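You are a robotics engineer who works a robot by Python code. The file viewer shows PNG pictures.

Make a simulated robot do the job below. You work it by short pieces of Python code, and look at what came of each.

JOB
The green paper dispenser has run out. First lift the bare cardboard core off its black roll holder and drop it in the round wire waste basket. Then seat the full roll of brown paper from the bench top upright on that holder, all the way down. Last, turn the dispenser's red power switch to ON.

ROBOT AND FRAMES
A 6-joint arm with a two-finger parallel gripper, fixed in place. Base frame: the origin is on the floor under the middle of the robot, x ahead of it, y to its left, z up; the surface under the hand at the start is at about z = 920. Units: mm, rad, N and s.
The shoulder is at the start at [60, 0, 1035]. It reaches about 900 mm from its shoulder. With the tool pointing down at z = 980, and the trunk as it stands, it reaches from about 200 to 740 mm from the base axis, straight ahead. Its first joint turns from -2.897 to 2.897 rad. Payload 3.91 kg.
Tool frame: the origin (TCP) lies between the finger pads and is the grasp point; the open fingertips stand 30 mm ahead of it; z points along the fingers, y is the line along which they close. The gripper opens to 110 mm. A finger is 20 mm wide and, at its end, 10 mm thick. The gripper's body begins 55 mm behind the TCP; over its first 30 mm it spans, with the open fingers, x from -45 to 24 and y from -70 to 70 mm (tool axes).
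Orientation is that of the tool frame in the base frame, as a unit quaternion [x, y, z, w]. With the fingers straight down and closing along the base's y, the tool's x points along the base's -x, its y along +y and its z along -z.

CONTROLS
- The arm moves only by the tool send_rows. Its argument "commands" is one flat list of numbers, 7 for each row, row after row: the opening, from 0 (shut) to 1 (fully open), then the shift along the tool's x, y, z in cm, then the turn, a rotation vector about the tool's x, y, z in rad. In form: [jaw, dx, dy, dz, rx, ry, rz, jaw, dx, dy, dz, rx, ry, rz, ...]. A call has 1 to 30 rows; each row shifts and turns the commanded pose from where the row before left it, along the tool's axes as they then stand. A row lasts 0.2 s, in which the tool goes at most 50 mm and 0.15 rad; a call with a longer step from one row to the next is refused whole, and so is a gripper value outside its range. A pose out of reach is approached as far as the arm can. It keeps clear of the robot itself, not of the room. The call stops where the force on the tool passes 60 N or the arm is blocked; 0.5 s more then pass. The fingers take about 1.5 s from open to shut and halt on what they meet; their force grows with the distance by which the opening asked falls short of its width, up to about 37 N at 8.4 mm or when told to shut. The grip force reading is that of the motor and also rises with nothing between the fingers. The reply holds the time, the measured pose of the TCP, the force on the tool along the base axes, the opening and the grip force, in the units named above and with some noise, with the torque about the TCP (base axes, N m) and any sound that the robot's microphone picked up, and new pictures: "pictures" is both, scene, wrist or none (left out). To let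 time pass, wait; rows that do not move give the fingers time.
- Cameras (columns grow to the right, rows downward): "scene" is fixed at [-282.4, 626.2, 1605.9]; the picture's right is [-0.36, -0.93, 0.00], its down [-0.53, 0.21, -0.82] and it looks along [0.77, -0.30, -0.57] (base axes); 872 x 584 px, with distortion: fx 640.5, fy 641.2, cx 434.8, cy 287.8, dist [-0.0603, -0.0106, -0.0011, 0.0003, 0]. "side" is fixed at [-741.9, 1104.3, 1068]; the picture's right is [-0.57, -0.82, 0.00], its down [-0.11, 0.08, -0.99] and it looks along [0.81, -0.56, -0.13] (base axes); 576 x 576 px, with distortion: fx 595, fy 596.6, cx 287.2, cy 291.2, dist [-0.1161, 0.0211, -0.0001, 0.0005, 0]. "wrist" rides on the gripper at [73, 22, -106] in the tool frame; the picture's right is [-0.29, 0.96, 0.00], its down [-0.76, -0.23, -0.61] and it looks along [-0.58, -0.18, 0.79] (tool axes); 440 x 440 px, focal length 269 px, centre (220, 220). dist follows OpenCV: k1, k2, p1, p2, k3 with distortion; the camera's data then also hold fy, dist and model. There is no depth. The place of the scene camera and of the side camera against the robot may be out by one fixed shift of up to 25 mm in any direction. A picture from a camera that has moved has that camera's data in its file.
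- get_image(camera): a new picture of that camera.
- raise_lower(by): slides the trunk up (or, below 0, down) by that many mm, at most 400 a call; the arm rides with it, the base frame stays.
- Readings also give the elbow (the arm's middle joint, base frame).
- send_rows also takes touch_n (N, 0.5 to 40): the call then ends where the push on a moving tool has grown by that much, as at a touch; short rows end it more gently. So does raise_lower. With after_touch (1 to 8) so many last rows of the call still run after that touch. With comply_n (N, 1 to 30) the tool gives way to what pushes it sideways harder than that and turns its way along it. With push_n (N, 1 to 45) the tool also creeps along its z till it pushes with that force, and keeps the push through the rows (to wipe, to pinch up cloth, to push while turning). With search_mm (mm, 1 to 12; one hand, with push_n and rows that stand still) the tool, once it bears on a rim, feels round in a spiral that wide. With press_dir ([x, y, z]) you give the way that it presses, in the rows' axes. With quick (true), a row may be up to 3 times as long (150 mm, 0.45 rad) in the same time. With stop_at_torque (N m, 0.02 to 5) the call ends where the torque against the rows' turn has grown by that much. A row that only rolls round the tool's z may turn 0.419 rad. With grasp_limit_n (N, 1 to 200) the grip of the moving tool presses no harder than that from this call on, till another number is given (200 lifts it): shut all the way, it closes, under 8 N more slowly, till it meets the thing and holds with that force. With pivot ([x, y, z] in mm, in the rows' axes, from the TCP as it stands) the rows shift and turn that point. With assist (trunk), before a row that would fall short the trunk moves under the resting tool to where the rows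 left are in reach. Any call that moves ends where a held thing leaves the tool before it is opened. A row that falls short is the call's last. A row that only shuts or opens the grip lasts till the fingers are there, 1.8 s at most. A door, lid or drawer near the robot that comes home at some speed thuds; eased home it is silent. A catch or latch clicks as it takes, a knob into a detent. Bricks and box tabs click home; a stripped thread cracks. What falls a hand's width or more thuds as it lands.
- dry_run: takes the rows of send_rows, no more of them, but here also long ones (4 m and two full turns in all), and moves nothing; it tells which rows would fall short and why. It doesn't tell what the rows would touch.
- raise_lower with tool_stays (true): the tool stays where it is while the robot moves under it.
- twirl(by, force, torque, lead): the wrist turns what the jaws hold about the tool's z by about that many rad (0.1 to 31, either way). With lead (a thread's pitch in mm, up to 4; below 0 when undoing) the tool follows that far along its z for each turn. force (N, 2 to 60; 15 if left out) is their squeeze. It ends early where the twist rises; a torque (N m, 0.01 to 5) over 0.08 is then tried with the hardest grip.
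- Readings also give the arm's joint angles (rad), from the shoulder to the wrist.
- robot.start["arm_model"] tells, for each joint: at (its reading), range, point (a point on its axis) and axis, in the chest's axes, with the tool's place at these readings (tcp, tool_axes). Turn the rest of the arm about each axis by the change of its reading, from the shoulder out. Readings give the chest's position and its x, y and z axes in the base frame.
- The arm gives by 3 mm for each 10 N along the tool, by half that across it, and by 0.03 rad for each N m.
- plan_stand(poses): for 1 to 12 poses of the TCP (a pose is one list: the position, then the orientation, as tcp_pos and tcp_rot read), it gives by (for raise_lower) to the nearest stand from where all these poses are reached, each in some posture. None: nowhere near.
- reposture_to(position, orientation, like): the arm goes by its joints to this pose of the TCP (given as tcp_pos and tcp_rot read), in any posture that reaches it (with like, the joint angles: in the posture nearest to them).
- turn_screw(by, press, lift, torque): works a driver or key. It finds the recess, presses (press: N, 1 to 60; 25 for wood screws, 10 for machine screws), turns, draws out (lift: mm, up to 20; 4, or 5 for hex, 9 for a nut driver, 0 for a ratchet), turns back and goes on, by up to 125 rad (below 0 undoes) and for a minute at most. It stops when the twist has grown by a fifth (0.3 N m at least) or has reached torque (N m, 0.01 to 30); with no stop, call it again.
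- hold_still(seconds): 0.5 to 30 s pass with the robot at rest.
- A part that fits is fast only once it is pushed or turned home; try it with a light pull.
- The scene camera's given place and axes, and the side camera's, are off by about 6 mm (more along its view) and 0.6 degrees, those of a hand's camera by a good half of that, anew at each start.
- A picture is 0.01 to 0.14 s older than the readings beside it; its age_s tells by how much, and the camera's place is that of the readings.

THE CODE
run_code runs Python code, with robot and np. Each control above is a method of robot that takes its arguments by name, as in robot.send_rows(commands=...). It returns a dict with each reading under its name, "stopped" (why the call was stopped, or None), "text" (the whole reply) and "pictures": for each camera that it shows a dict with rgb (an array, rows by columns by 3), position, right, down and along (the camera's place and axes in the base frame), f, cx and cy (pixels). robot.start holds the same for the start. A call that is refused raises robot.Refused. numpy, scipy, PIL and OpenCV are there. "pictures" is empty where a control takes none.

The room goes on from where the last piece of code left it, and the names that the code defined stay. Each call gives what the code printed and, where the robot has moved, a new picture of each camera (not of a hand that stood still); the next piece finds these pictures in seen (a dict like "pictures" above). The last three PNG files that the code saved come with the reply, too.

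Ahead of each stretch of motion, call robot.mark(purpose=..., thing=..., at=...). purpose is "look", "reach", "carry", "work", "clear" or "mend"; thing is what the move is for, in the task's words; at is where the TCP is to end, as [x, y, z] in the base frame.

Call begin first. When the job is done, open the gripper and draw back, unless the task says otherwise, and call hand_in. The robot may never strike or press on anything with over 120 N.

Request:
begin()

```text
The code runs in /workdir/runs/start0.
t: 0.0
tcp_pos: [321.8, 236.1, 1206.4]
tcp_rot: [0.0, 1.0, 0.0, -0.001]
wrist_force: [-0.1, -1.3, 0.2]
torque: [-0.04, -0.03, 0.03]
width: 110.1
grip_force: 0.0
joint angles: [-0.737, 0.12, 0.0, 1.326, 0.0, 1.695, 0.737]
elbow: [67.3, 8.4, 1398.0]
trunk travel left (down, up): [-475.0, 115.0]
chest position: [-0.0, 0.1, 1034.3]
chest axes: [[1.0, 0.0002, -0.0001], [-0.0002, 1.0, -0.0008], [0.0001, 0.0008, 1.0]]
at 0 s; pictures: scene, wrist, side
```

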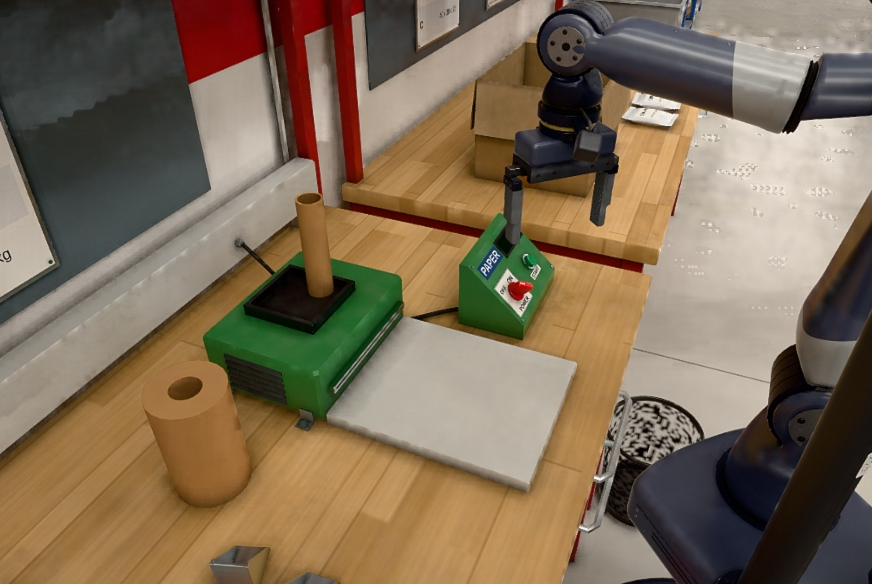

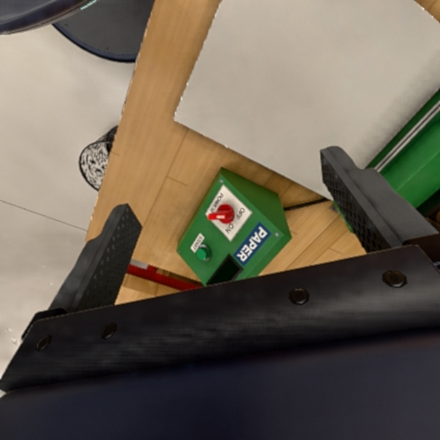

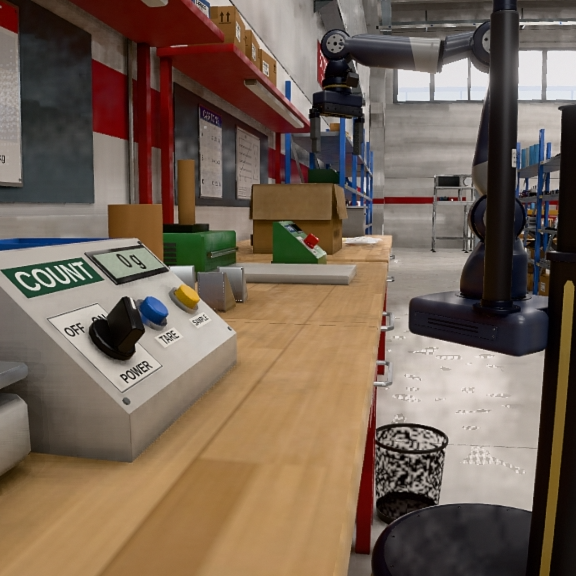

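```python
import numpy as np, cv2
from PIL import Image
s=robot.start
print({k:v for k,v in s.items() if k not in('pictures',)})
for c,p in s['pictures'].items():
    print(c,{k:(v if k!='rgb' else v.shape) for k,v in p.items()})
P0=s['pictures']
def crop(p,box,sc,name):
    im=Image.fromarray(p['rgb'] if isinstance(p,dict) else p).crop(box)
    im=im.resize((int(im.width*sc),int(im.height*sc)),Image.LANCZOS); im.save(name)
crop(P0['scene'],(120,170,440,520),3,'a.png')
crop(P0['scene'],(430,190,590,350),6,'b.png')
crop(P0['side'],(80,120,400,330),3.5,'c.png')
```

```text
{'stopped': None, 'text': 't: 0.0\ntcp_pos: [321.8, 236.1, 1206.4]\ntcp_rot: [0.0, 1.0, 0.0, -0.001]\nwrist_force: [-0.1, -1.3, 0.2]\ntorque: [-0.04, -0.03, 0.03]\nwidth: 110.1\ngrip_force: 0.0\njoint angles: [-0.737, 0.12, 0.0, 1.326, 0.0, 1.695, 0.737]\nelbow: [67.3, 8.4, 1398.0]\ntrunk travel left (down, up): [-475.0, 115.0]\nchest position: [-0.0, 0.1, 1034.3]\nchest axes: [[1.0, 0.0002, -0.0001], [-0.0002, 1.0, -0.0008], [0.0001, 0.0008, 1.0]]', 't': 0.0, 'tcp_pos': [321.8, 236.1, 1206.4], 'tcp_rot': [0.0, 1.0, 0.0, -0.001], 'wrist_force': [-0.1, -1.3, 0.2], 'torque': [-0.04, -0.03, 0.03], 'width': 110.1, 'grip_force': 0.0, 'joint angles': [-0.737, 0.12, 0.0, 1.326, 0.0, 1.695, 0.737], 'elbow': [67.3, 8.4, 1398.0], 'trunk travel left (down, up)': [-475.0, 115.0], 'chest position': [-0.0, 0.1, 1034.3], 'chest axes': [[1.0, 0.0002, -0.0001], [-0.0002, 1.0, -0.0008], [0.0001, 0.0008, 1.0]], 'arm_model': {'at': [-0.7367, 0.12008, 0.0, 1.3261, 0.0, 1.69541, 0.73653], 'range': [[-2.86234, 2.86234], [-1.46608, 2.05949], [0.0, 0.0], [0.03491, 2.6529], [-2.86234, 2.86234], [-2.00713, 2.00713], [-3.00197, 3.00197]], 'point': [[59.9, -0.7, -165.5], [59.9, -0.9, 0.2], [69.5, 7.8, 108.6], [70.0, 8.1, 365.2], [151.8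, 82.3, 348.8], [319.7, 234.6, 377.4], [319.7, 234.6, 307.4]], 'axis': [[0.0001, 0.0008, -1.0], [-0.6719, 0.7407, 0.0005], [0.0, 0.0, 0.0], [-0.6719, 0.7407, 0.0005], [0.7349, 0.6665, 0.1251], [-0.6718, 0.7407, 0.0005], [0.0002, 0.0009, -1.0]], 'slides': [False, False, False, False, False, False, False], 'tcp': [319.8, 234.7, 172.4], 'tool_axes': [[-1.0, -0.0002, -0.0002], [-0.0002, 1.0, 0.0009], [0.0002, 0.0009, -1.0]]}}
scene {'position': array([-282.4,  626.2, 1605.9]), 'right': array([-0.3642, -0.9313,  0.    ]), 'down': array([-0.5296,  0.2071, -0.8226]), 'along': array([ 0.7661, -0.2996, -0.5687]), 'f': 640.5, 'cx': 434.8, 'cy': 287.8, 'fy': 641.2, 'dist': array([-0.0603, -0.0106, -0.0011,  0.0003,  0.    ]), 'model': 'radial', 'age_s': 0.093, 'rgb': (584, 872, 3)}
wrist {'position': array([ 248.1,  258.7, 1312.1]), 'right': array([ 0.2901,  0.957 , -0.0018]), 'down': array([ 0.7609, -0.2295,  0.607 ]), 'along': array([ 0.5804, -0.1775, -0.7947]), 'f': 268.8, 'cx': 220.0, 'cy': 220.0, 'age_s': 0.045, 'rgb': (440, 440, 3)}
side {'position': array([-741.9, 1104.3, 1068. ]), 'right': array([-0.5692, -0.8222,  0.    ]), 'down': array([-0.1092,  0.0756, -0.9911]), 'along': array([ 0.8149, -0.5642, -0.1328]), 'f': 595.0, 'cx': 287.2, 'cy': 291.2, 'fy': 596.6, 'dist': array([-1.161e-01,  2.110e-02, -1.000e-04,  5.000e-04,  0.000e+00]), 'model': 'radial', 'age_s': 0.107, 'rgb': (576, 576, 3)}
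at 0 s; pictures: a.png, b.png, c.png
```

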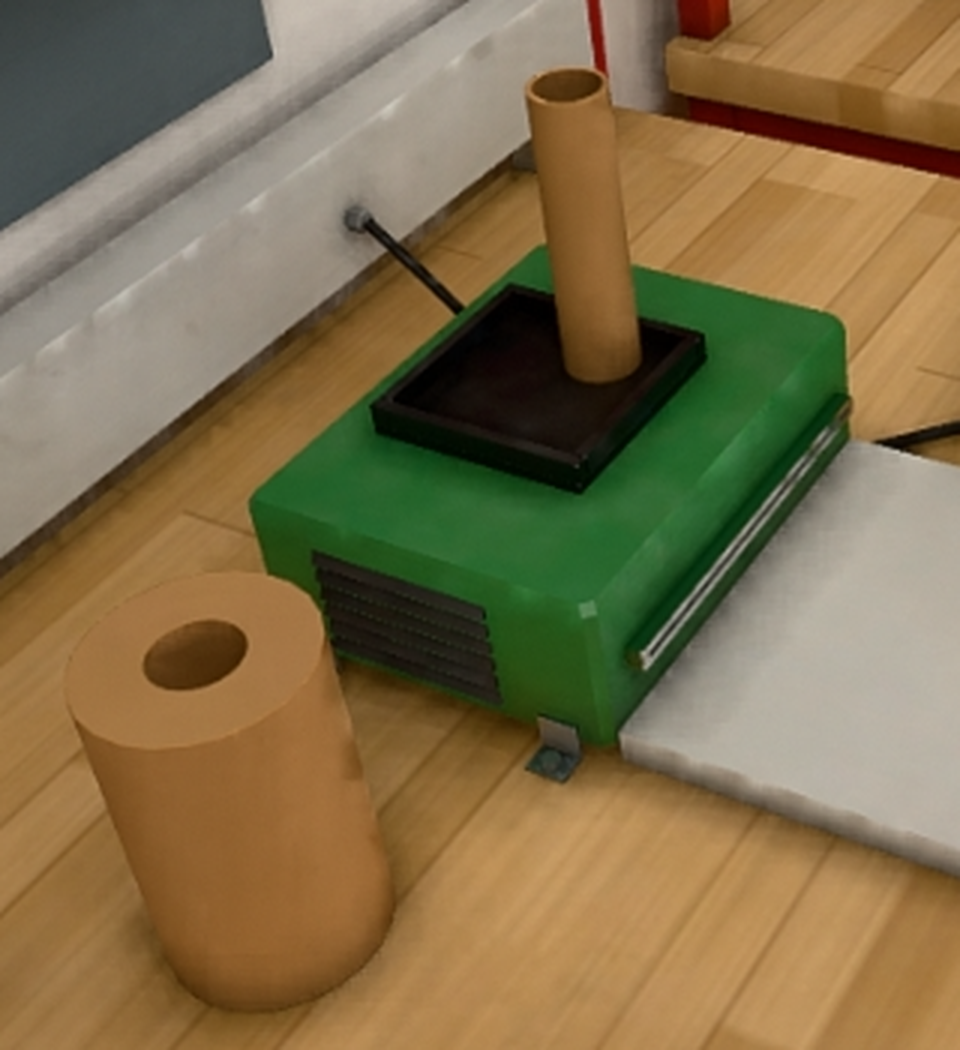

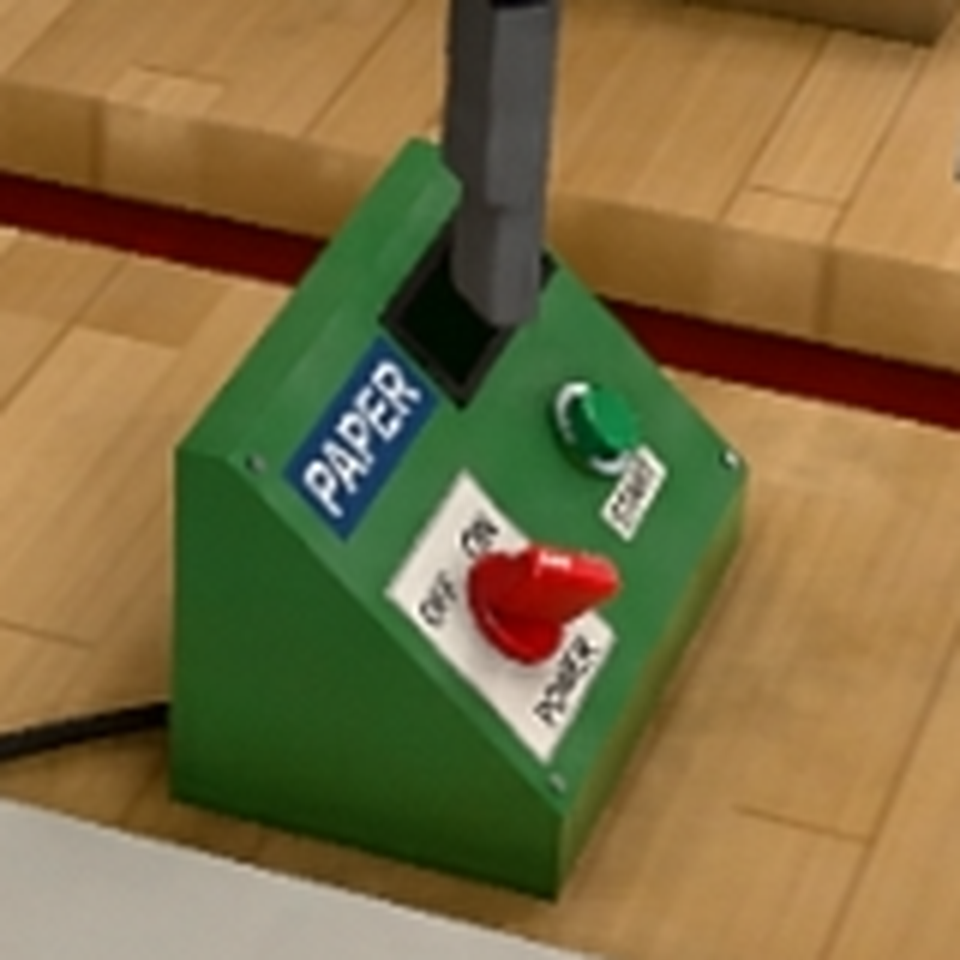

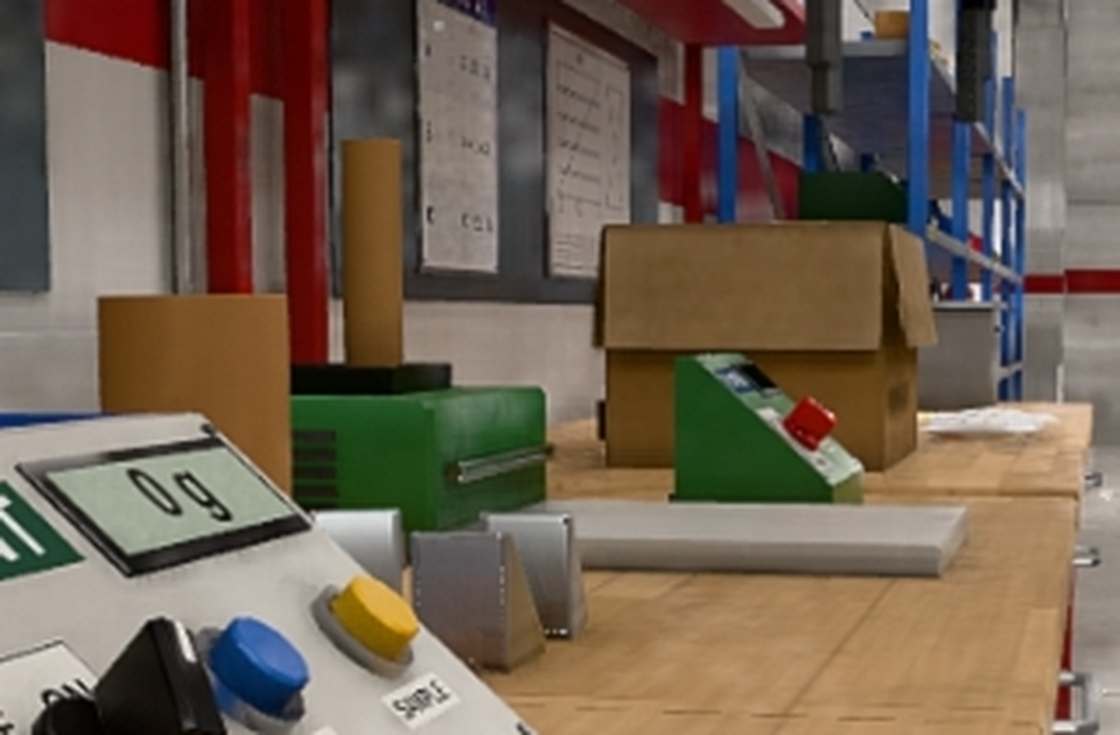

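```python
from scipy.spatial.transform import Rotation as Rot
from scipy.optimize import least_squares
def cam(p):
    R=np.array([p['right'],p['down'],p['along']],float)
    u,_,vt=np.linalg.svd(R); R=u@vt
    K=np.array([[p['f'],0,p['cx']],[0,p.get('fy',p['f']),p['cy']],[0,0,1.]])
    d=np.array(p.get('dist',np.zeros(5)),float)
    return R,np.array(p['position'],float),K,d
def proj(p,X):
    R,c,K,d=cam(p); X=np.atleast_2d(np.array(X,float))
    uv,_=cv2.projectPoints(((X-c)@R.T).reshape(-1,1,3),np.zeros(3),np.zeros(3),K,d)
    return uv.reshape(-1,2)
def ray(p,uv):
    R,c,K,d=cam(p)
    n=cv2.undistortPoints(np.array(uv,float).reshape(1,1,2),K,d).ravel()
    v=R.T@np.array([n[0],n[1],1]); return c,v/np.linalg.norm(v)
def onz(p,uv,z):
    c,v=ray(p,uv); return c+v*(z-c[2])/v[2]
def tri(*obs):
    A=np.zeros((3,3));b=np.zeros(3);rs=[]
    for p,uv in obs:
        c,v=ray(p,uv);M=np.eye(3)-np.outer(v,v);A+=M;b+=M@c;rs.append((c,M))
    X=np.linalg.solve(A,b)
    return X.round(1),[round(float(np.linalg.norm(M@(X-c))),1) for c,M in rs]
def grid(p,box,sc,name,pts=None,step=10):
    rgb=p['rgb'] if isinstance(p,dict) else p
    x0,y0,x1,y1=box
    im=cv2.resize(np.ascontiguousarray(rgb[y0:y1,x0:x1]),None,fx=sc,fy=sc,interpolation=cv2.INTER_CUBIC)
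    for x in range((x0//step+1)*step,x1,step):
        X=int((x-x0+.5)*sc); cv2.line(im,(X,0),(X,8),(255,255,0),1); cv2.putText(im,str(x),(X-12,20),0,.38,(255,255,0),1)
    for y in range((y0//step+1)*step,y1,step):
        Y=int((y-y0+.5)*sc); cv2.line(im,(0,Y),(8,Y),(255,255,0),1); cv2.putText(im,str(y),(10,Y+4),0,.38,(255,255,0),1)
    if pts is not None:
        for u,v in pts:
            cv2.circle(im,(int((u-x0+.5)*sc),int((v-y0+.5)*sc)),2,(0,255,255),-1)
    Image.fromarray(im).save(name)
S,W,D=P0['scene'],P0['wrist'],P0['side']
tcp=np.array(s['tcp_pos'])
tips=[tcp+[dx,sy*dy,-30] for sy in(1,-1) for dy in (55,65) for dx in(-10,10)]
grid(S,(480,120,640,260),7,'a.png',proj(S,tips))
grid(D,(290,80,390,180),9,'b.png',proj(D,tips))
grid(W,(0,0,440,440),2.5,'c.png',proj(W,tips),step=20)
print(tri((S,(309,198.5)),(D,(186,160))))
print(tri((S,(185,388)),(D,(135,204.5))))
print(tri((S,(520,290)),(D,(311,241)),(W,(222,213))))
```

```text
(array([ 557.4,  493.5, 1188.5]), [0.9, 0.9])
(array([ 338.2,  702.8, 1081.6]), [1.0, 1.0])
(array([470.4, 188.6, 997.5]), [10.2, 4.7, 6.6])
at 0 s; pictures: a.png, b.png, c.png
```

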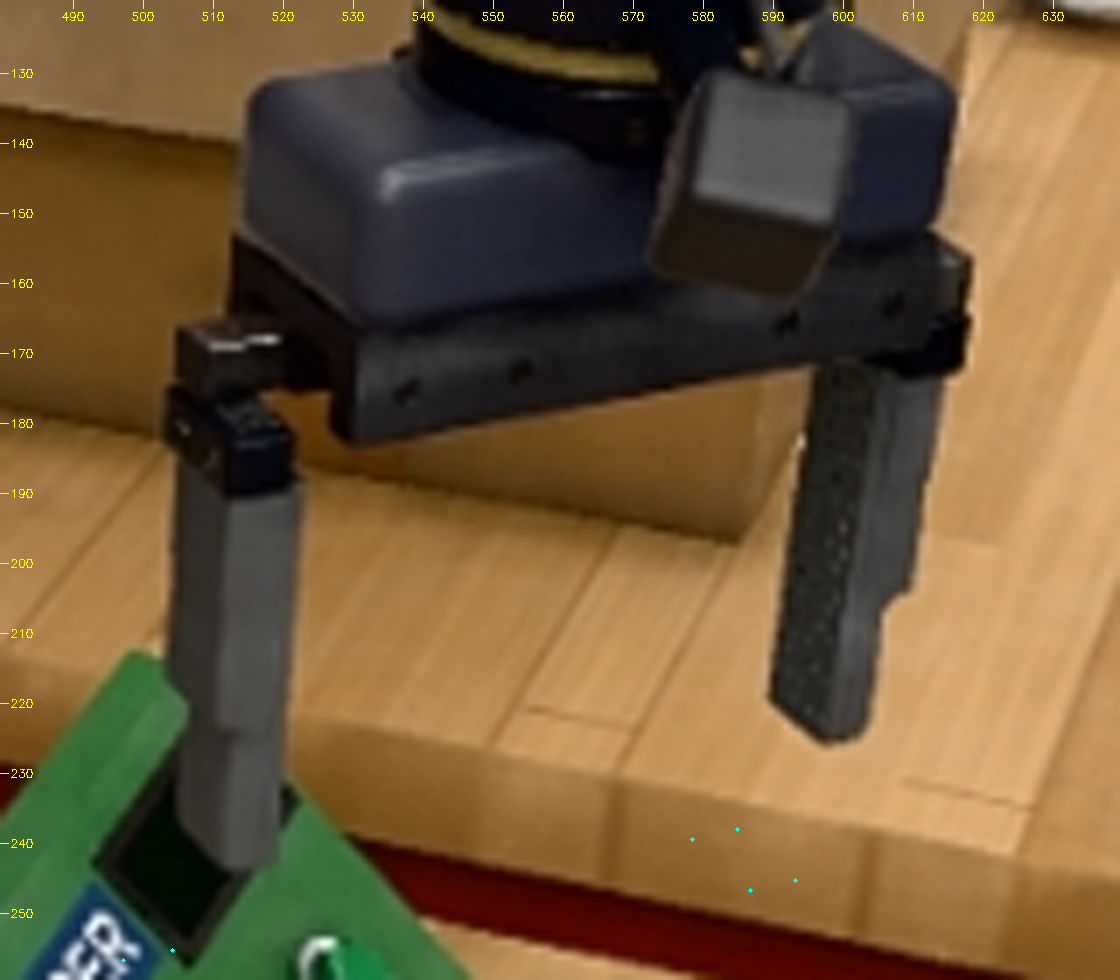

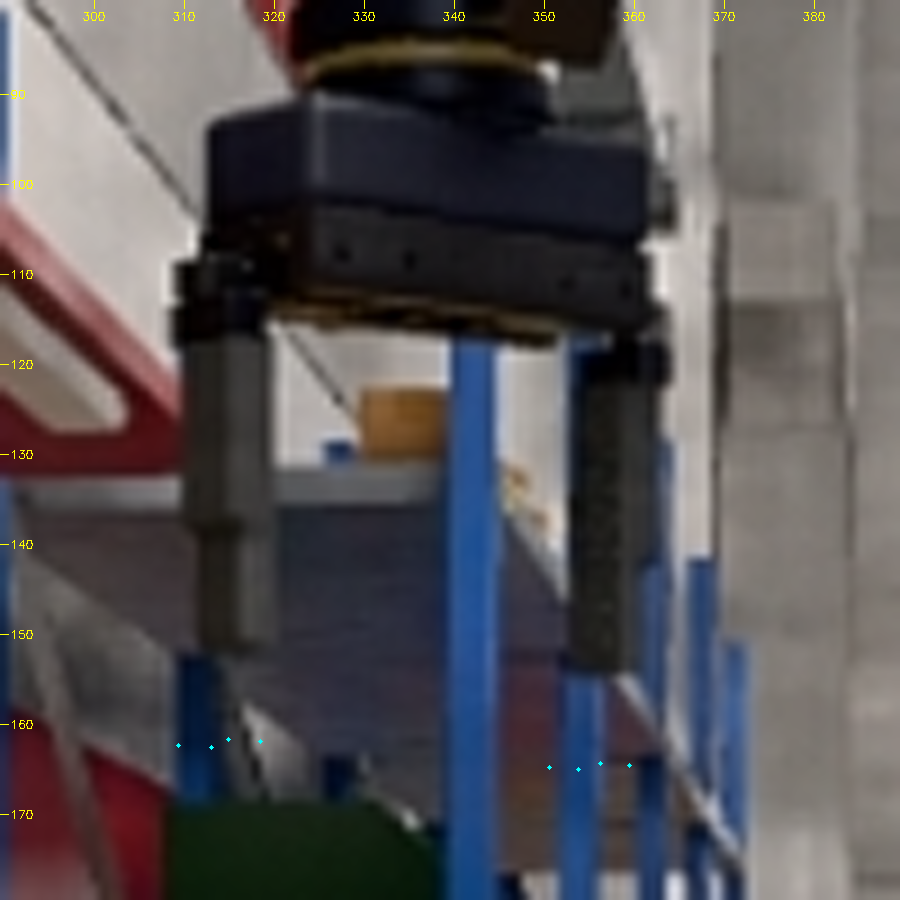

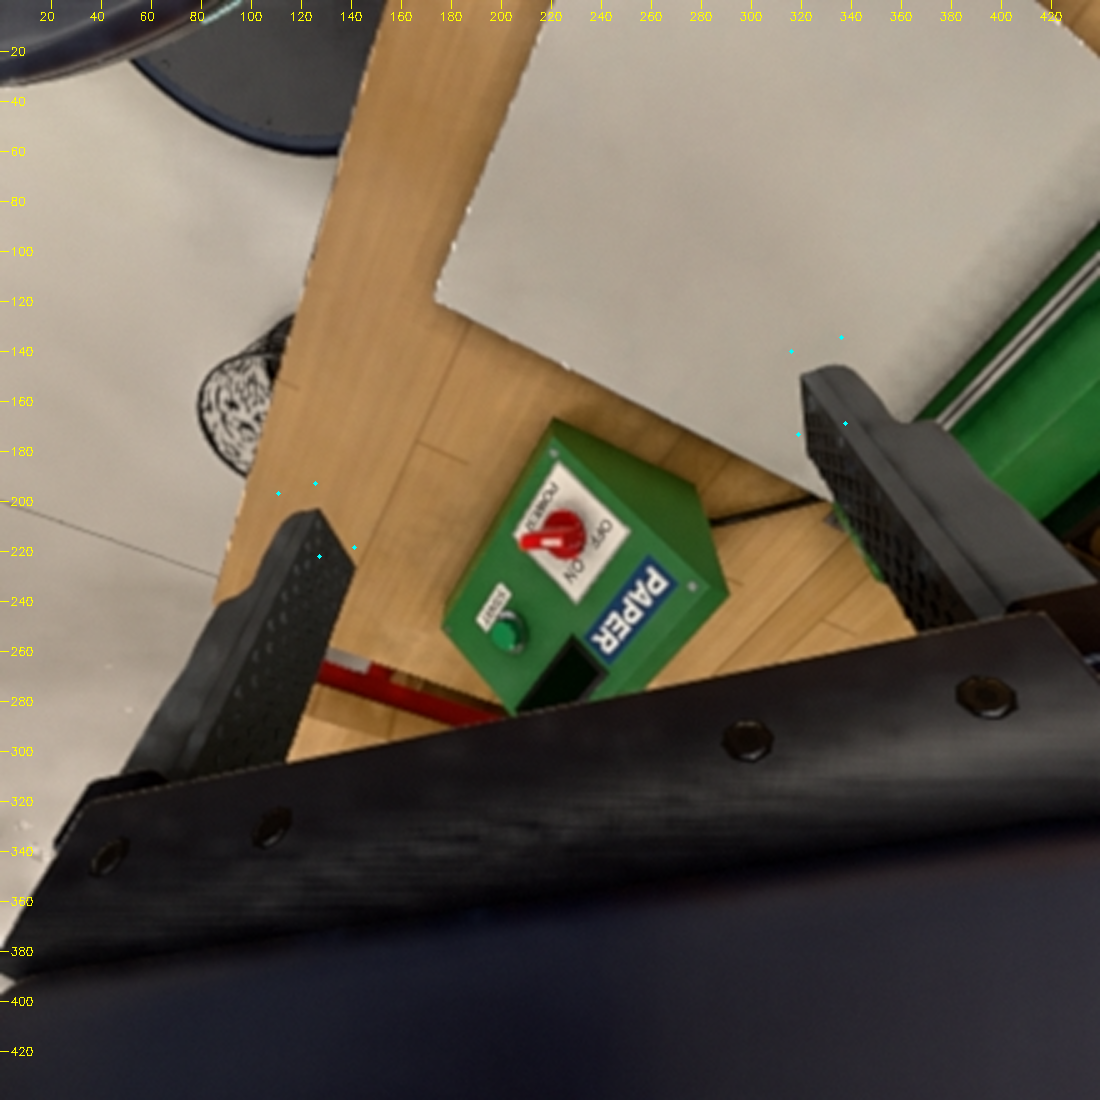

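```python
def avg(camname,n=6):
    ps=[robot.get_image(camera=camname)['pictures'][camname] for _ in range(n)]
    p=dict(ps[-1]); p['rgb']=np.mean([q['rgb'].astype(float) for q in ps],0).round().astype(np.uint8)
    for k in('position','right','down','along'): p[k]=np.mean([q[k] for q in ps],0)
    return p
S=avg('scene');W=avg('wrist');D=avg('side')
print(W['position'],W['along'])
grid(S,(450,205,590,375),7,'a.png')
grid(W,(160,105,305,295),6,'b.png')
grid(D,(235,210,365,290),9,'c.png')
```

```text
[ 248.1  258.7 1312.1] [ 0.5804 -0.1775 -0.7947]
at 0 s; pictures: a.png, b.png, c.png
```

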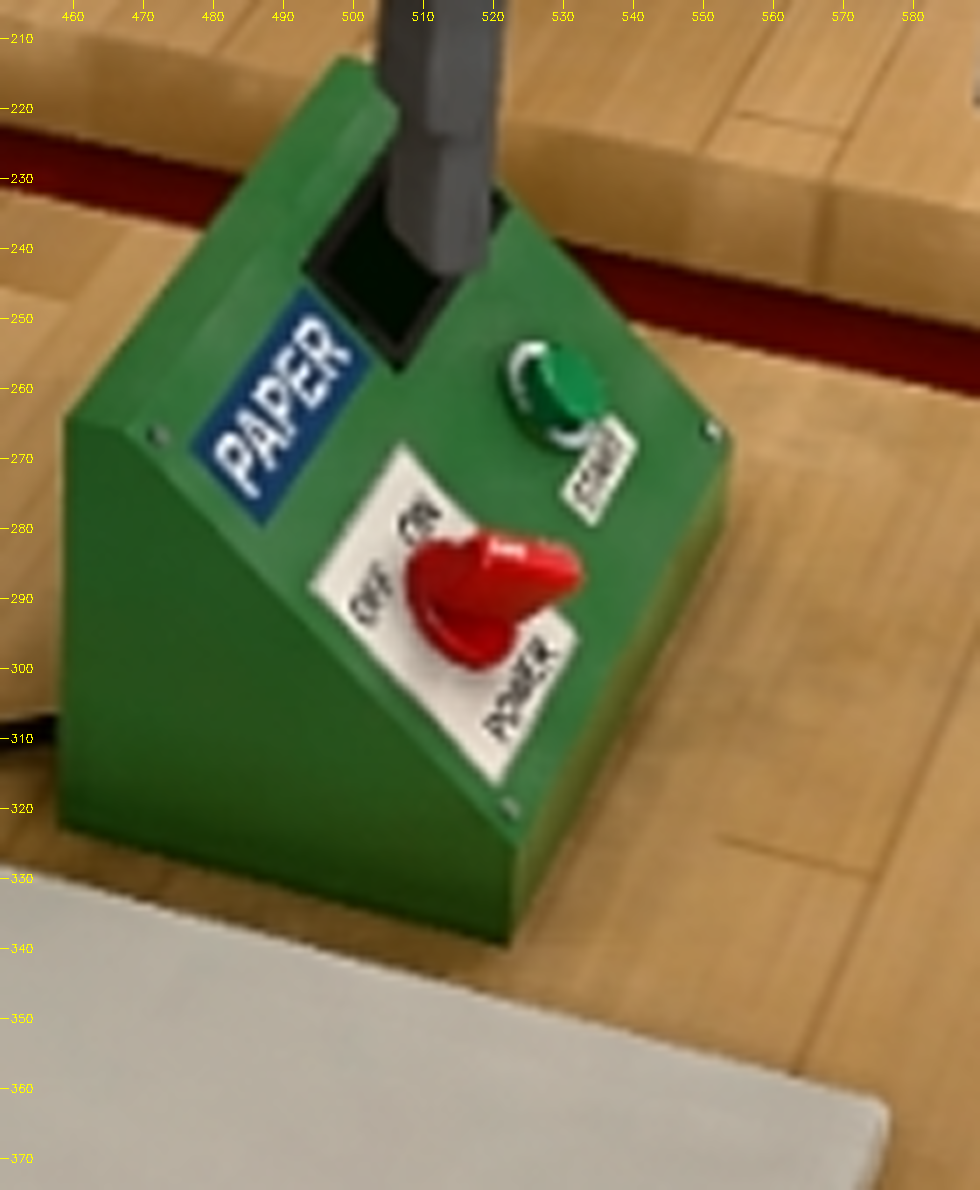

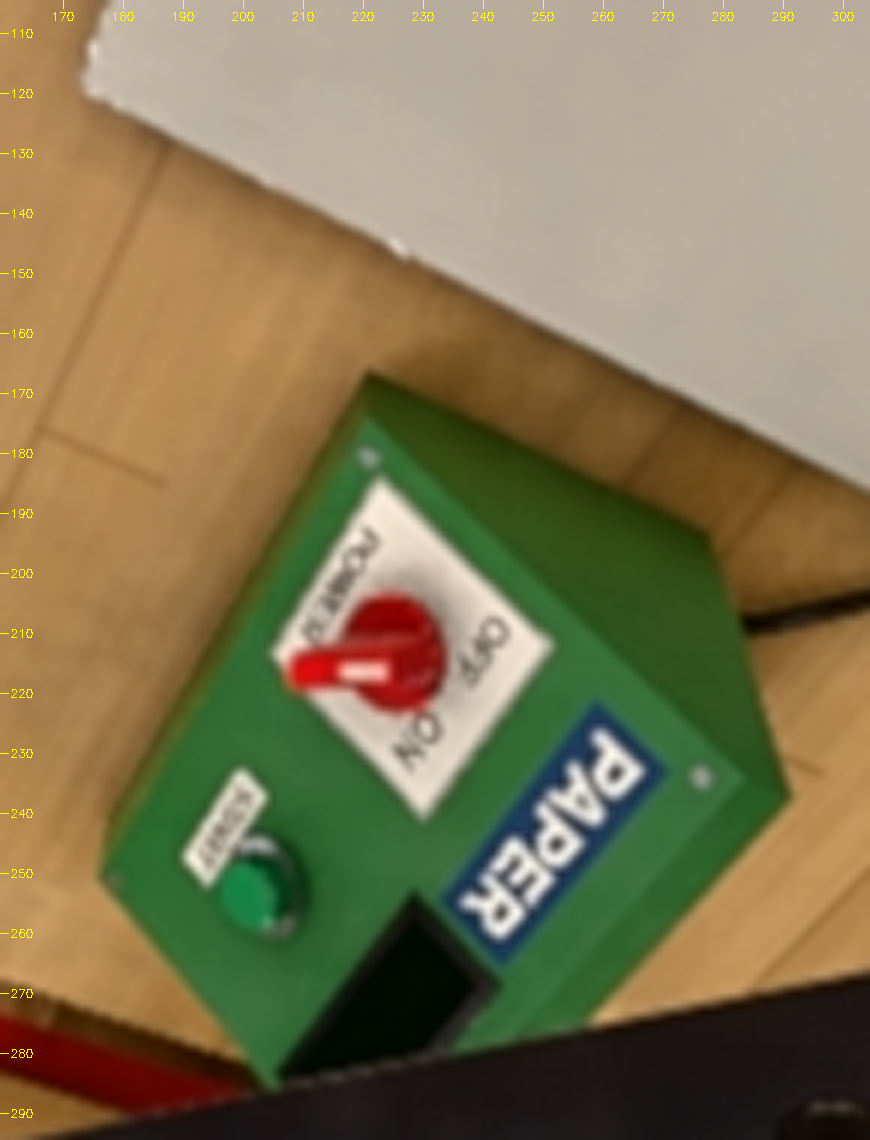

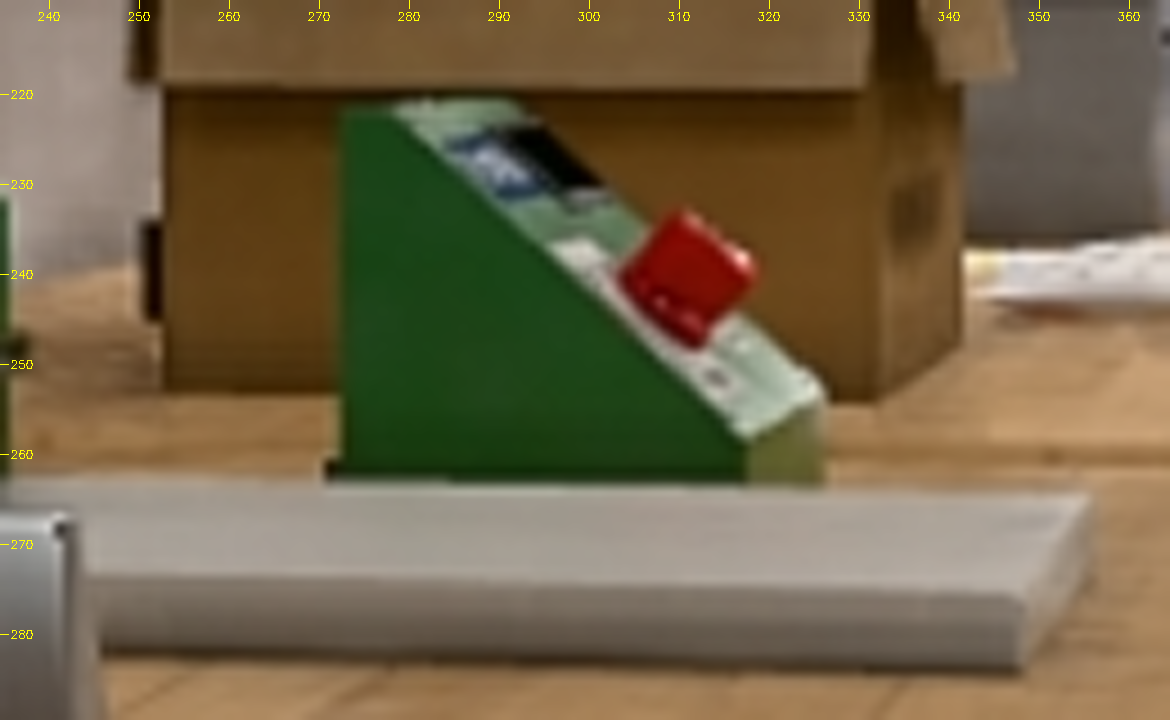

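```python
def pose(r): return np.array(r['tcp_pos'],float),Rot.from_quat(r['tcp_rot'])
IM={'S0':('scene',S),'D0':('side',D),'W0':('wrist',W)}
OBS={
'lTL':{'S0':(493.6,288.2),'W0':(252,212)},'lTR':{'S0':(507.1,267.8),'W0':(230,241.5)},
'lBR':{'S0':(532.2,295.4),'W0':(204.3,213.2)},'lBL':{'S0':(520.5,316.9),'W0':(222.8,183.8)},
'sTL':{'S0':(472.1,266.6),'W0':(276.5,234)},'sBL':{'S0':(522.4,319.6),'W0':(221,180.7)},'sBR':{'S0':(551.2,266.1),'W0':(178.7,251.2)},
'bTL':{'S0':(458.8,264.6),'W0':(291.7,237.3),'D0':(272.4,221.5)},'fTL':{'S0':(467.6,265.9),'W0':(283.7,234),'D0':(278.1,221.5)},
'fBL':{'S0':(523.4,325.4),'W0':(220.7,174),'D0':(317.4,258.4)},'fBR':{'S0':(554.5,267.4),'W0':(175.7,250.3),'D0':(326.5,253.1)},
'gFL':{'S0':(522.4,339.8),'W0':(221,166)},'gBL':{'S0':(457.9,322.4),'W0':(277.7,193.5)},
'pTL':{'S0':(476.6,268.9),'W0':(271,233)},'pBL':{'S0':(486.9,279.9),'W0':(259,221.2)},
'dBL':{'S0':(506.5,257.9),'W0':(228.5,252.8)},'dTL':{'S0':(492.5,242.8),'W0':(243.3,268.7)},
'plate1':{'S0':(576.4,361.9),'W0':(173.2,120.2),'D0':(355.8,264.4)},
'plate2':{'S0':(529.5,487),'D0':(348.4,275.8)},
'w1':{'S0':(574.6,329.9),'W0':(165.8,175.8)},'w2':{'S0':(552.4,323.9),'W0':(187,185.3)},
}
p0,R0=pose(s)
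def T(p,R,v): return p+R.apply(v)
KN=[('S0',T(p0,R0,[0,60,30]),(511.8,239.6),1.5),('S0',T(p0,R0,[0,-60,30]),(596.5,222.2),1.5),
('D0',T(p0,R0,[0,60,30]),(315.8,152.2),1),('D0',T(p0,R0,[0,-60,30]),(357.2,154.5),1),
('W0',T(p0,R0,[10,55,30]),(320.3,149.5),3),('W0',T(p0,R0,[-10,55,30]),(322.7,181.5),3),
('W0',T(p0,R0,[10,-55,30]),(126.7,202.7),3),('W0',T(p0,R0,[-10,-55,30]),(141.5,226.3),3)]
ZK={'gFL':920,'gBL':920,'w1':920,'w2':920}
CAL=np.zeros(22)
def cor(kind,p,x=None):
    x=CAL if x is None else x
    R,c,K,d=cam(p)
    i={'scene':3,'side':9,'wrist':15}[kind]
    c2=c+R.T@x[i:i+3]+(x[:3] if kind!='wrist' else 0)
    R2=Rot.from_rotvec(x[i+3:i+6]).as_matrix()@R
    q=dict(p); q['position']=c2;q['right'],q['down'],q['along']=R2
    return q
def BA(verbose=True):
    global CAL,PT
    names=list(OBS)
    X0=np.array([tri(*[(cor(*IM[k]),uv) for k,uv in OBS[n].items()])[0] for n in names])
    sig=np.r_[[14]*3,[3.5,3.5,6],[.006]*3,[3.5,3.5,6],[.006]*3,[2.5,2.5,3.5],[.004]*3,5]
    def f(x):
        cs={k:cor(*v,x) for k,v in IM.items()}; X=x[22:].reshape(-1,3); r=[x[:22]/sig]
        for k in IM:
            idx=[i for i,n in enumerate(names) if k in OBS[n]]
            if idx: r.append(((proj(cs[k],X[idx])-np.array([OBS[names[i]][k] for i in idx]))/.6).ravel())
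        for k,Xk,uv,sg in KN: r.append((proj(cs[k],Xk)[0]-uv)/sg)
        r.append([(X[names.index(n)][2]-z-x[21])/.5 for n,z in ZK.items()])
        return np.concatenate(r)
    o=least_squares(f,np.r_[CAL,X0.ravel()],x_scale=np.r_[sig,np.ones(X0.size)],loss='soft_l1',f_scale=2)
    CAL=o.x[:22];PT=dict(zip(names,o.x[22:].reshape(-1,3)))
    if verbose:
        print('cost',o.cost,'n',len(o.fun)); print(CAL.round(4))
        for k,Xk,uv,sg in KN: print(k,(proj(cor(*IM[k]),Xk)[0]-uv).round(1),end='; ')
        print()
        for n in names: print(n,PT[n].round(1),[ (k,round(float(np.linalg.norm(proj(cor(*IM[k]),PT[n])[0]-uv)),1)) for k,uv in OBS[n].items()])
np.set_printoptions(suppress=True,linewidth=160)
BA()
grid(S,(235,180,365,340),7,'a.png')
grid(S,(130,350,265,515),7,'b.png')
grid(D,(100,150,245,275),8,'c.png')
```

```text
cost 13.018930677172218 n 136
[ 10.8045  -2.8367 -27.8667  -1.1748   1.2454   4.3031   0.0068   0.0054  -0.0014   1.0253  -0.6166   1.1297  -0.0045  -0.0007   0.0023  -1.0014  -4.4854
   0.3125  -0.0001   0.0009  -0.0016 -14.3828]
S0 [0.5 0.1]; S0 [ 0.3 -0.2]; D0 [-0.4 -0.4]; D0 [-0.5  0.7]; W0 [-1.9 -1.1]; W0 [-1.4 -0.4]; W0 [ 0.9 -2.3]; W0 [ 1.6 -0.5]; 
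lTL [480.1 235.8 985.7] [('S0', 0.1), ('W0', 0.1)]
lTR [527.6 188.4 984.5] [('S0', 0.3), ('W0', 0.3)]
lBR [490.7 155.8 943. ] [('S0', 0.3), ('W0', 0.3)]
lBL [445.8 201.5 942.5] [('S0', 0.1), ('W0', 0.1)]
sTL [ 504.8  263.  1017.9] [('S0', 0.3), ('W0', 0.3)]
sBL [441.3 200.  939.8] [('S0', 0.2), ('W0', 0.2)]
sBR [561.   79.8 941.5] [('S0', 0.1), ('W0', 0.1)]
bTL [ 513.3  282.5 1021.8] [('S0', 0.2), ('W0', 0.2), ('D0', 0.2)]
fTL [ 503.1  272.2 1022.6] [('S0', 0.2), ('W0', 0.1), ('D0', 0.2)]
fBL [433.9 201.7 933. ] [('S0', 0.5), ('W0', 0.4), ('D0', 0.3)]
fBR [563.5  70.9 934.2] [('S0', 0.4), ('W0', 0.4), ('D0', 0.3)]
gFL [432.7 202.1 905.6] [('S0', 0.3), ('W0', 0.2)]
gBL [512.7 282.3 905.6] [('S0', 0.1), ('W0', 0.1)]
pTL [ 504.9  255.5 1012.3] [('S0', 0.2), ('W0', 0.2)]
pBL [491.8 242.6 996. ] [('S0', 0.1), ('W0', 0.1)]
dBL [544.5 181.2 992.2] [('S0', 0.0), ('W0', 0.0)]
dTL [ 562.8  199.9 1015.8] [('S0', 0.0), ('W0', 0.0)]
plate1 [338.1 160.2 921.9] [('S0', 0.3), ('W0', 0.2), ('D0', 0.2)]
plate2 [159.2 335.5 920.3] [('S0', 0.2), ('D0', 0.3)]
w1 [423.3 108.8 905.6] [('S0', 0.3), ('W0', 0.2)]
w2 [450.7 135.8 905.6] [('S0', 0.0), ('W0', 0.0)]
at 0 s; pictures: a.png, b.png, c.png
```

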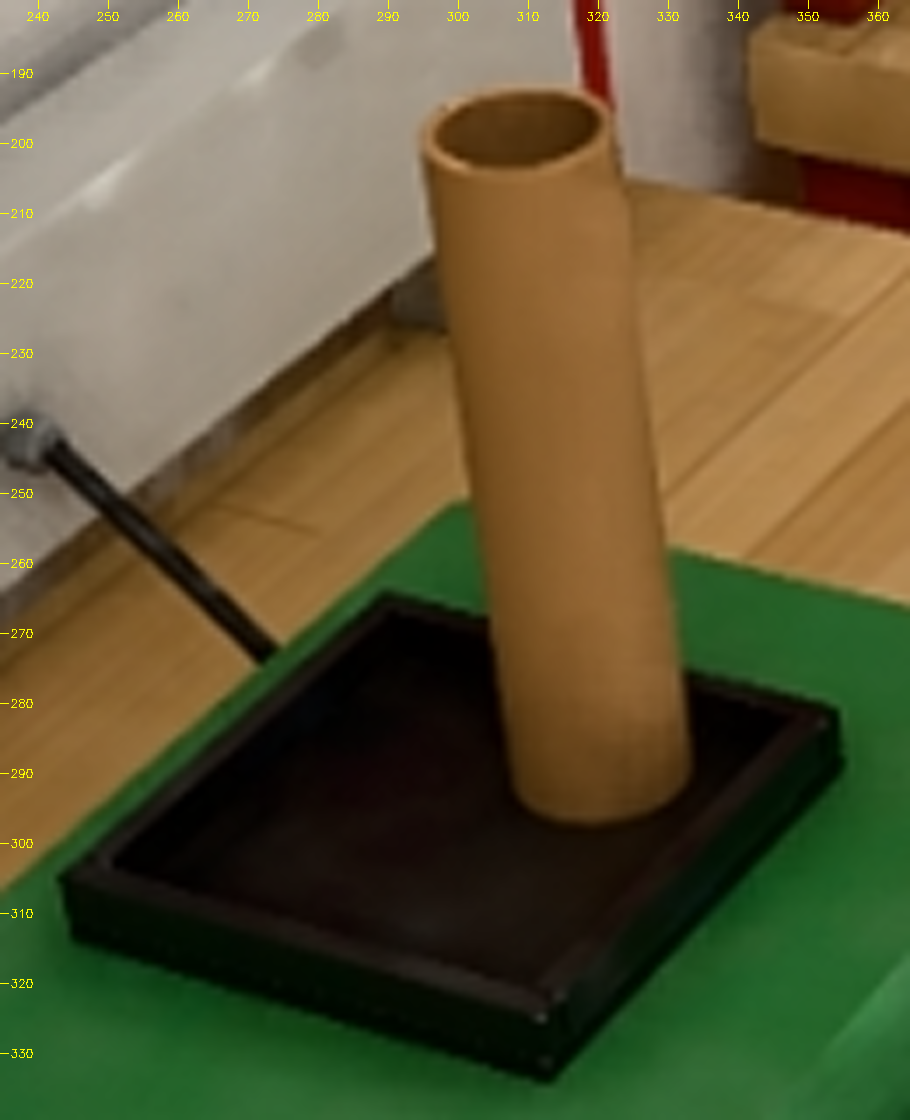

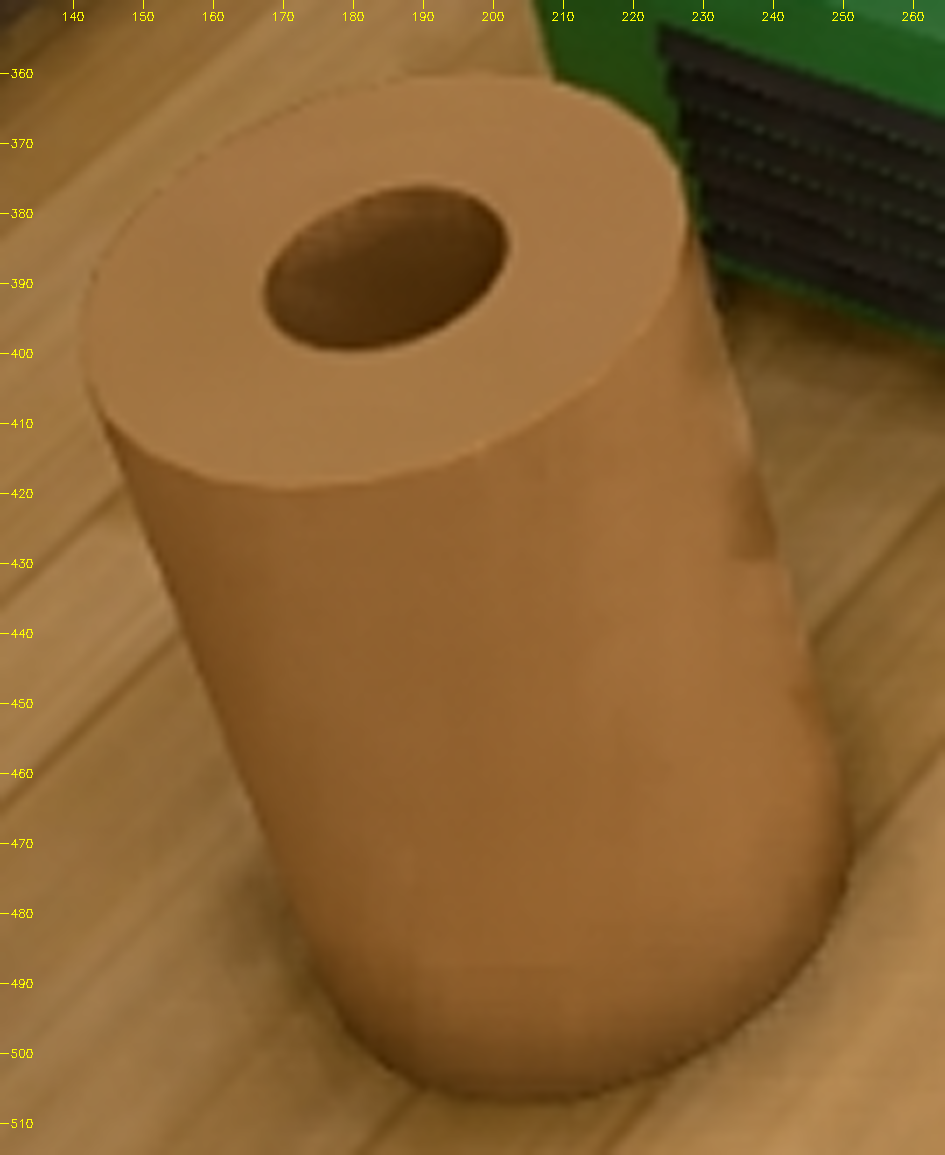

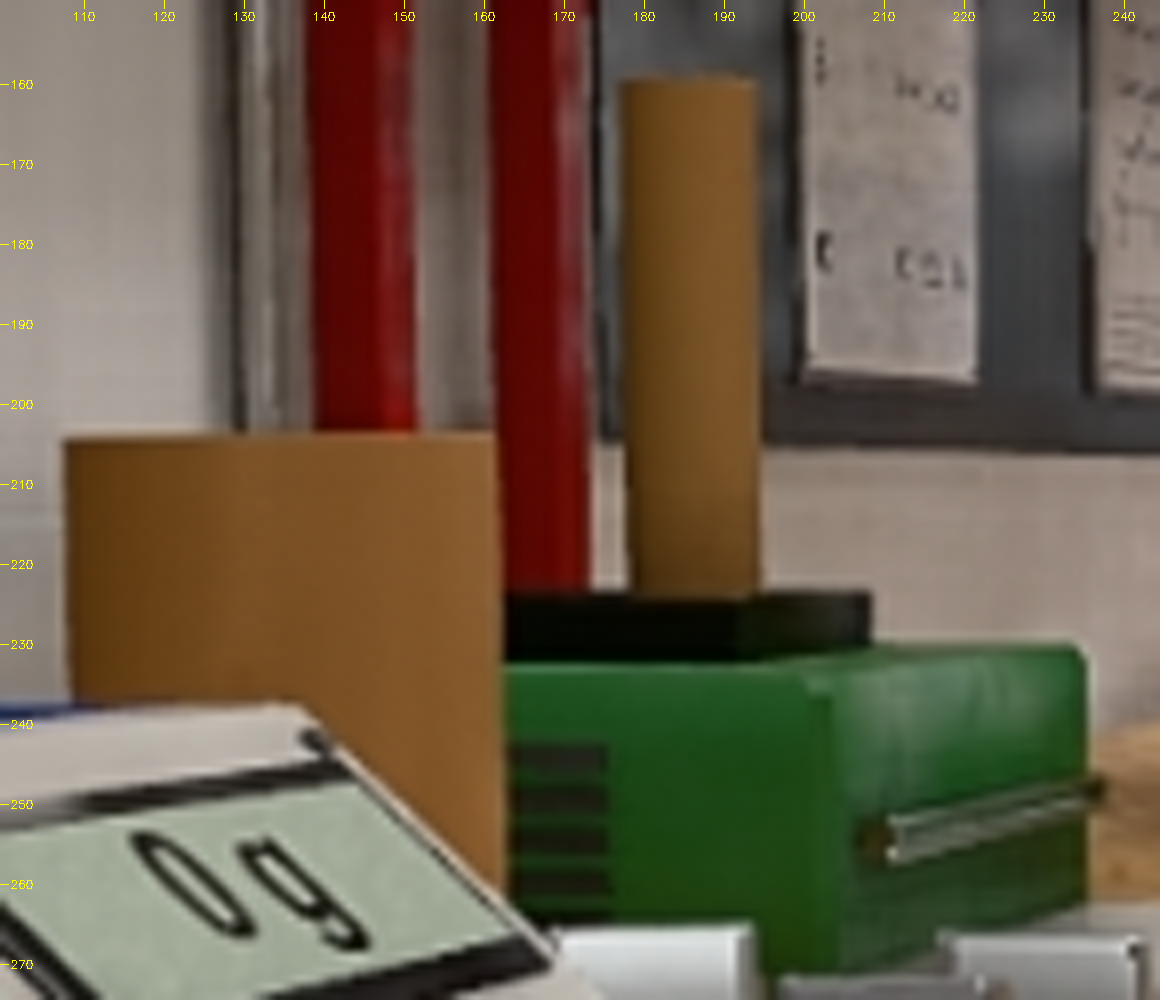

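```python
ZK={'gFL':905,'gBL':905,'w1':905,'w2':905,'plate1':920,'plate2':920}
OBS['coretop']={'S0':(308.4,198.1),'D0':(185.8,159.1)}
OBS['rolltop']={'S0':(184.7,387.9),'D0':(134.3,203.8)}
OBS['trayR']={'S0':(354.2,280.5),'D0':(208.5,223.5)}
OBS['trayN']={'S0':(312.4,324.9),'D0':(192.3,224.5)}
BA(False);print(CAL.round(4))
Sc,Dc,Wc=cor('scene',S),cor('side',D),cor('wrist',W)
for n in('coretop','rolltop','trayR','trayN','plate1','gFL'):print(n,PT[n].round(1))
zt=(PT['trayR'][2]+PT['trayN'][2])/2
TC=np.array([onz(Sc,uv,zt) for uv in[(242.8,304.9),(289.5,264.1),(354.2,280.5),(312.4,324.9)]]);print(TC.round(1),TC.mean(0),np.linalg.norm(TC-np.roll(TC,1,0),axis=1))
def circ(c,r,n=48):
    a=np.linspace(0,2*np.pi,n,endpoint=False);return np.array(c)+r*np.c_[np.cos(a),np.sin(a),0*a]
c=PT['coretop'];r=PT['rolltop']
pts=np.r_[circ(c,20),circ(c-[0,0,160],20),circ(r,52),circ(r,21),circ([r[0],r[1],905],52)]
grid(S,(130,180,365,515),3,'a.png',proj(Sc,pts),20)
grid(D,(360,400,470,540),7,'b.png')
grid(S,(590,380,720,540),6,'c.png')
for uv in[(651,277),(565,584)]:print(onz(Sc,uv,905))
```

```text
[  7.3945  -0.6959 -26.6845  -1.4445   0.7137   2.828    0.0064   0.0054  -0.0023   1.2626   0.0419   1.0932  -0.0032   0.0001   0.0017  -1.0263  -4.3975
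  -0.0139   0.       0.0008  -0.0018  -1.061 ]
coretop [ 544.9  502.3 1166.1]
rolltop [ 335.1  706.6 1059.1]
trayR [ 537.5  449.3 1017.3]
trayN [ 451.2  533.7 1017.4]
plate1 [338.9 159.4 919.1]
gFL [433.5 202.  903.9]
[[ 536.3  620.2 1017.3]
 [ 621.5  534.6 1017.3]
 [ 537.4  449.4 1017.3]
 [ 451.5  533.9 1017.3]] [ 536.69140508  534.51597071 1017.32811427] [120.95824274 120.81098343 119.73953379 120.49255648]
[ 505.84521535 -107.86567145  905.        ]
[ 34.42860065 355.51739693 905.        ]
at 0 s; pictures: a.png, b.png, c.png
```

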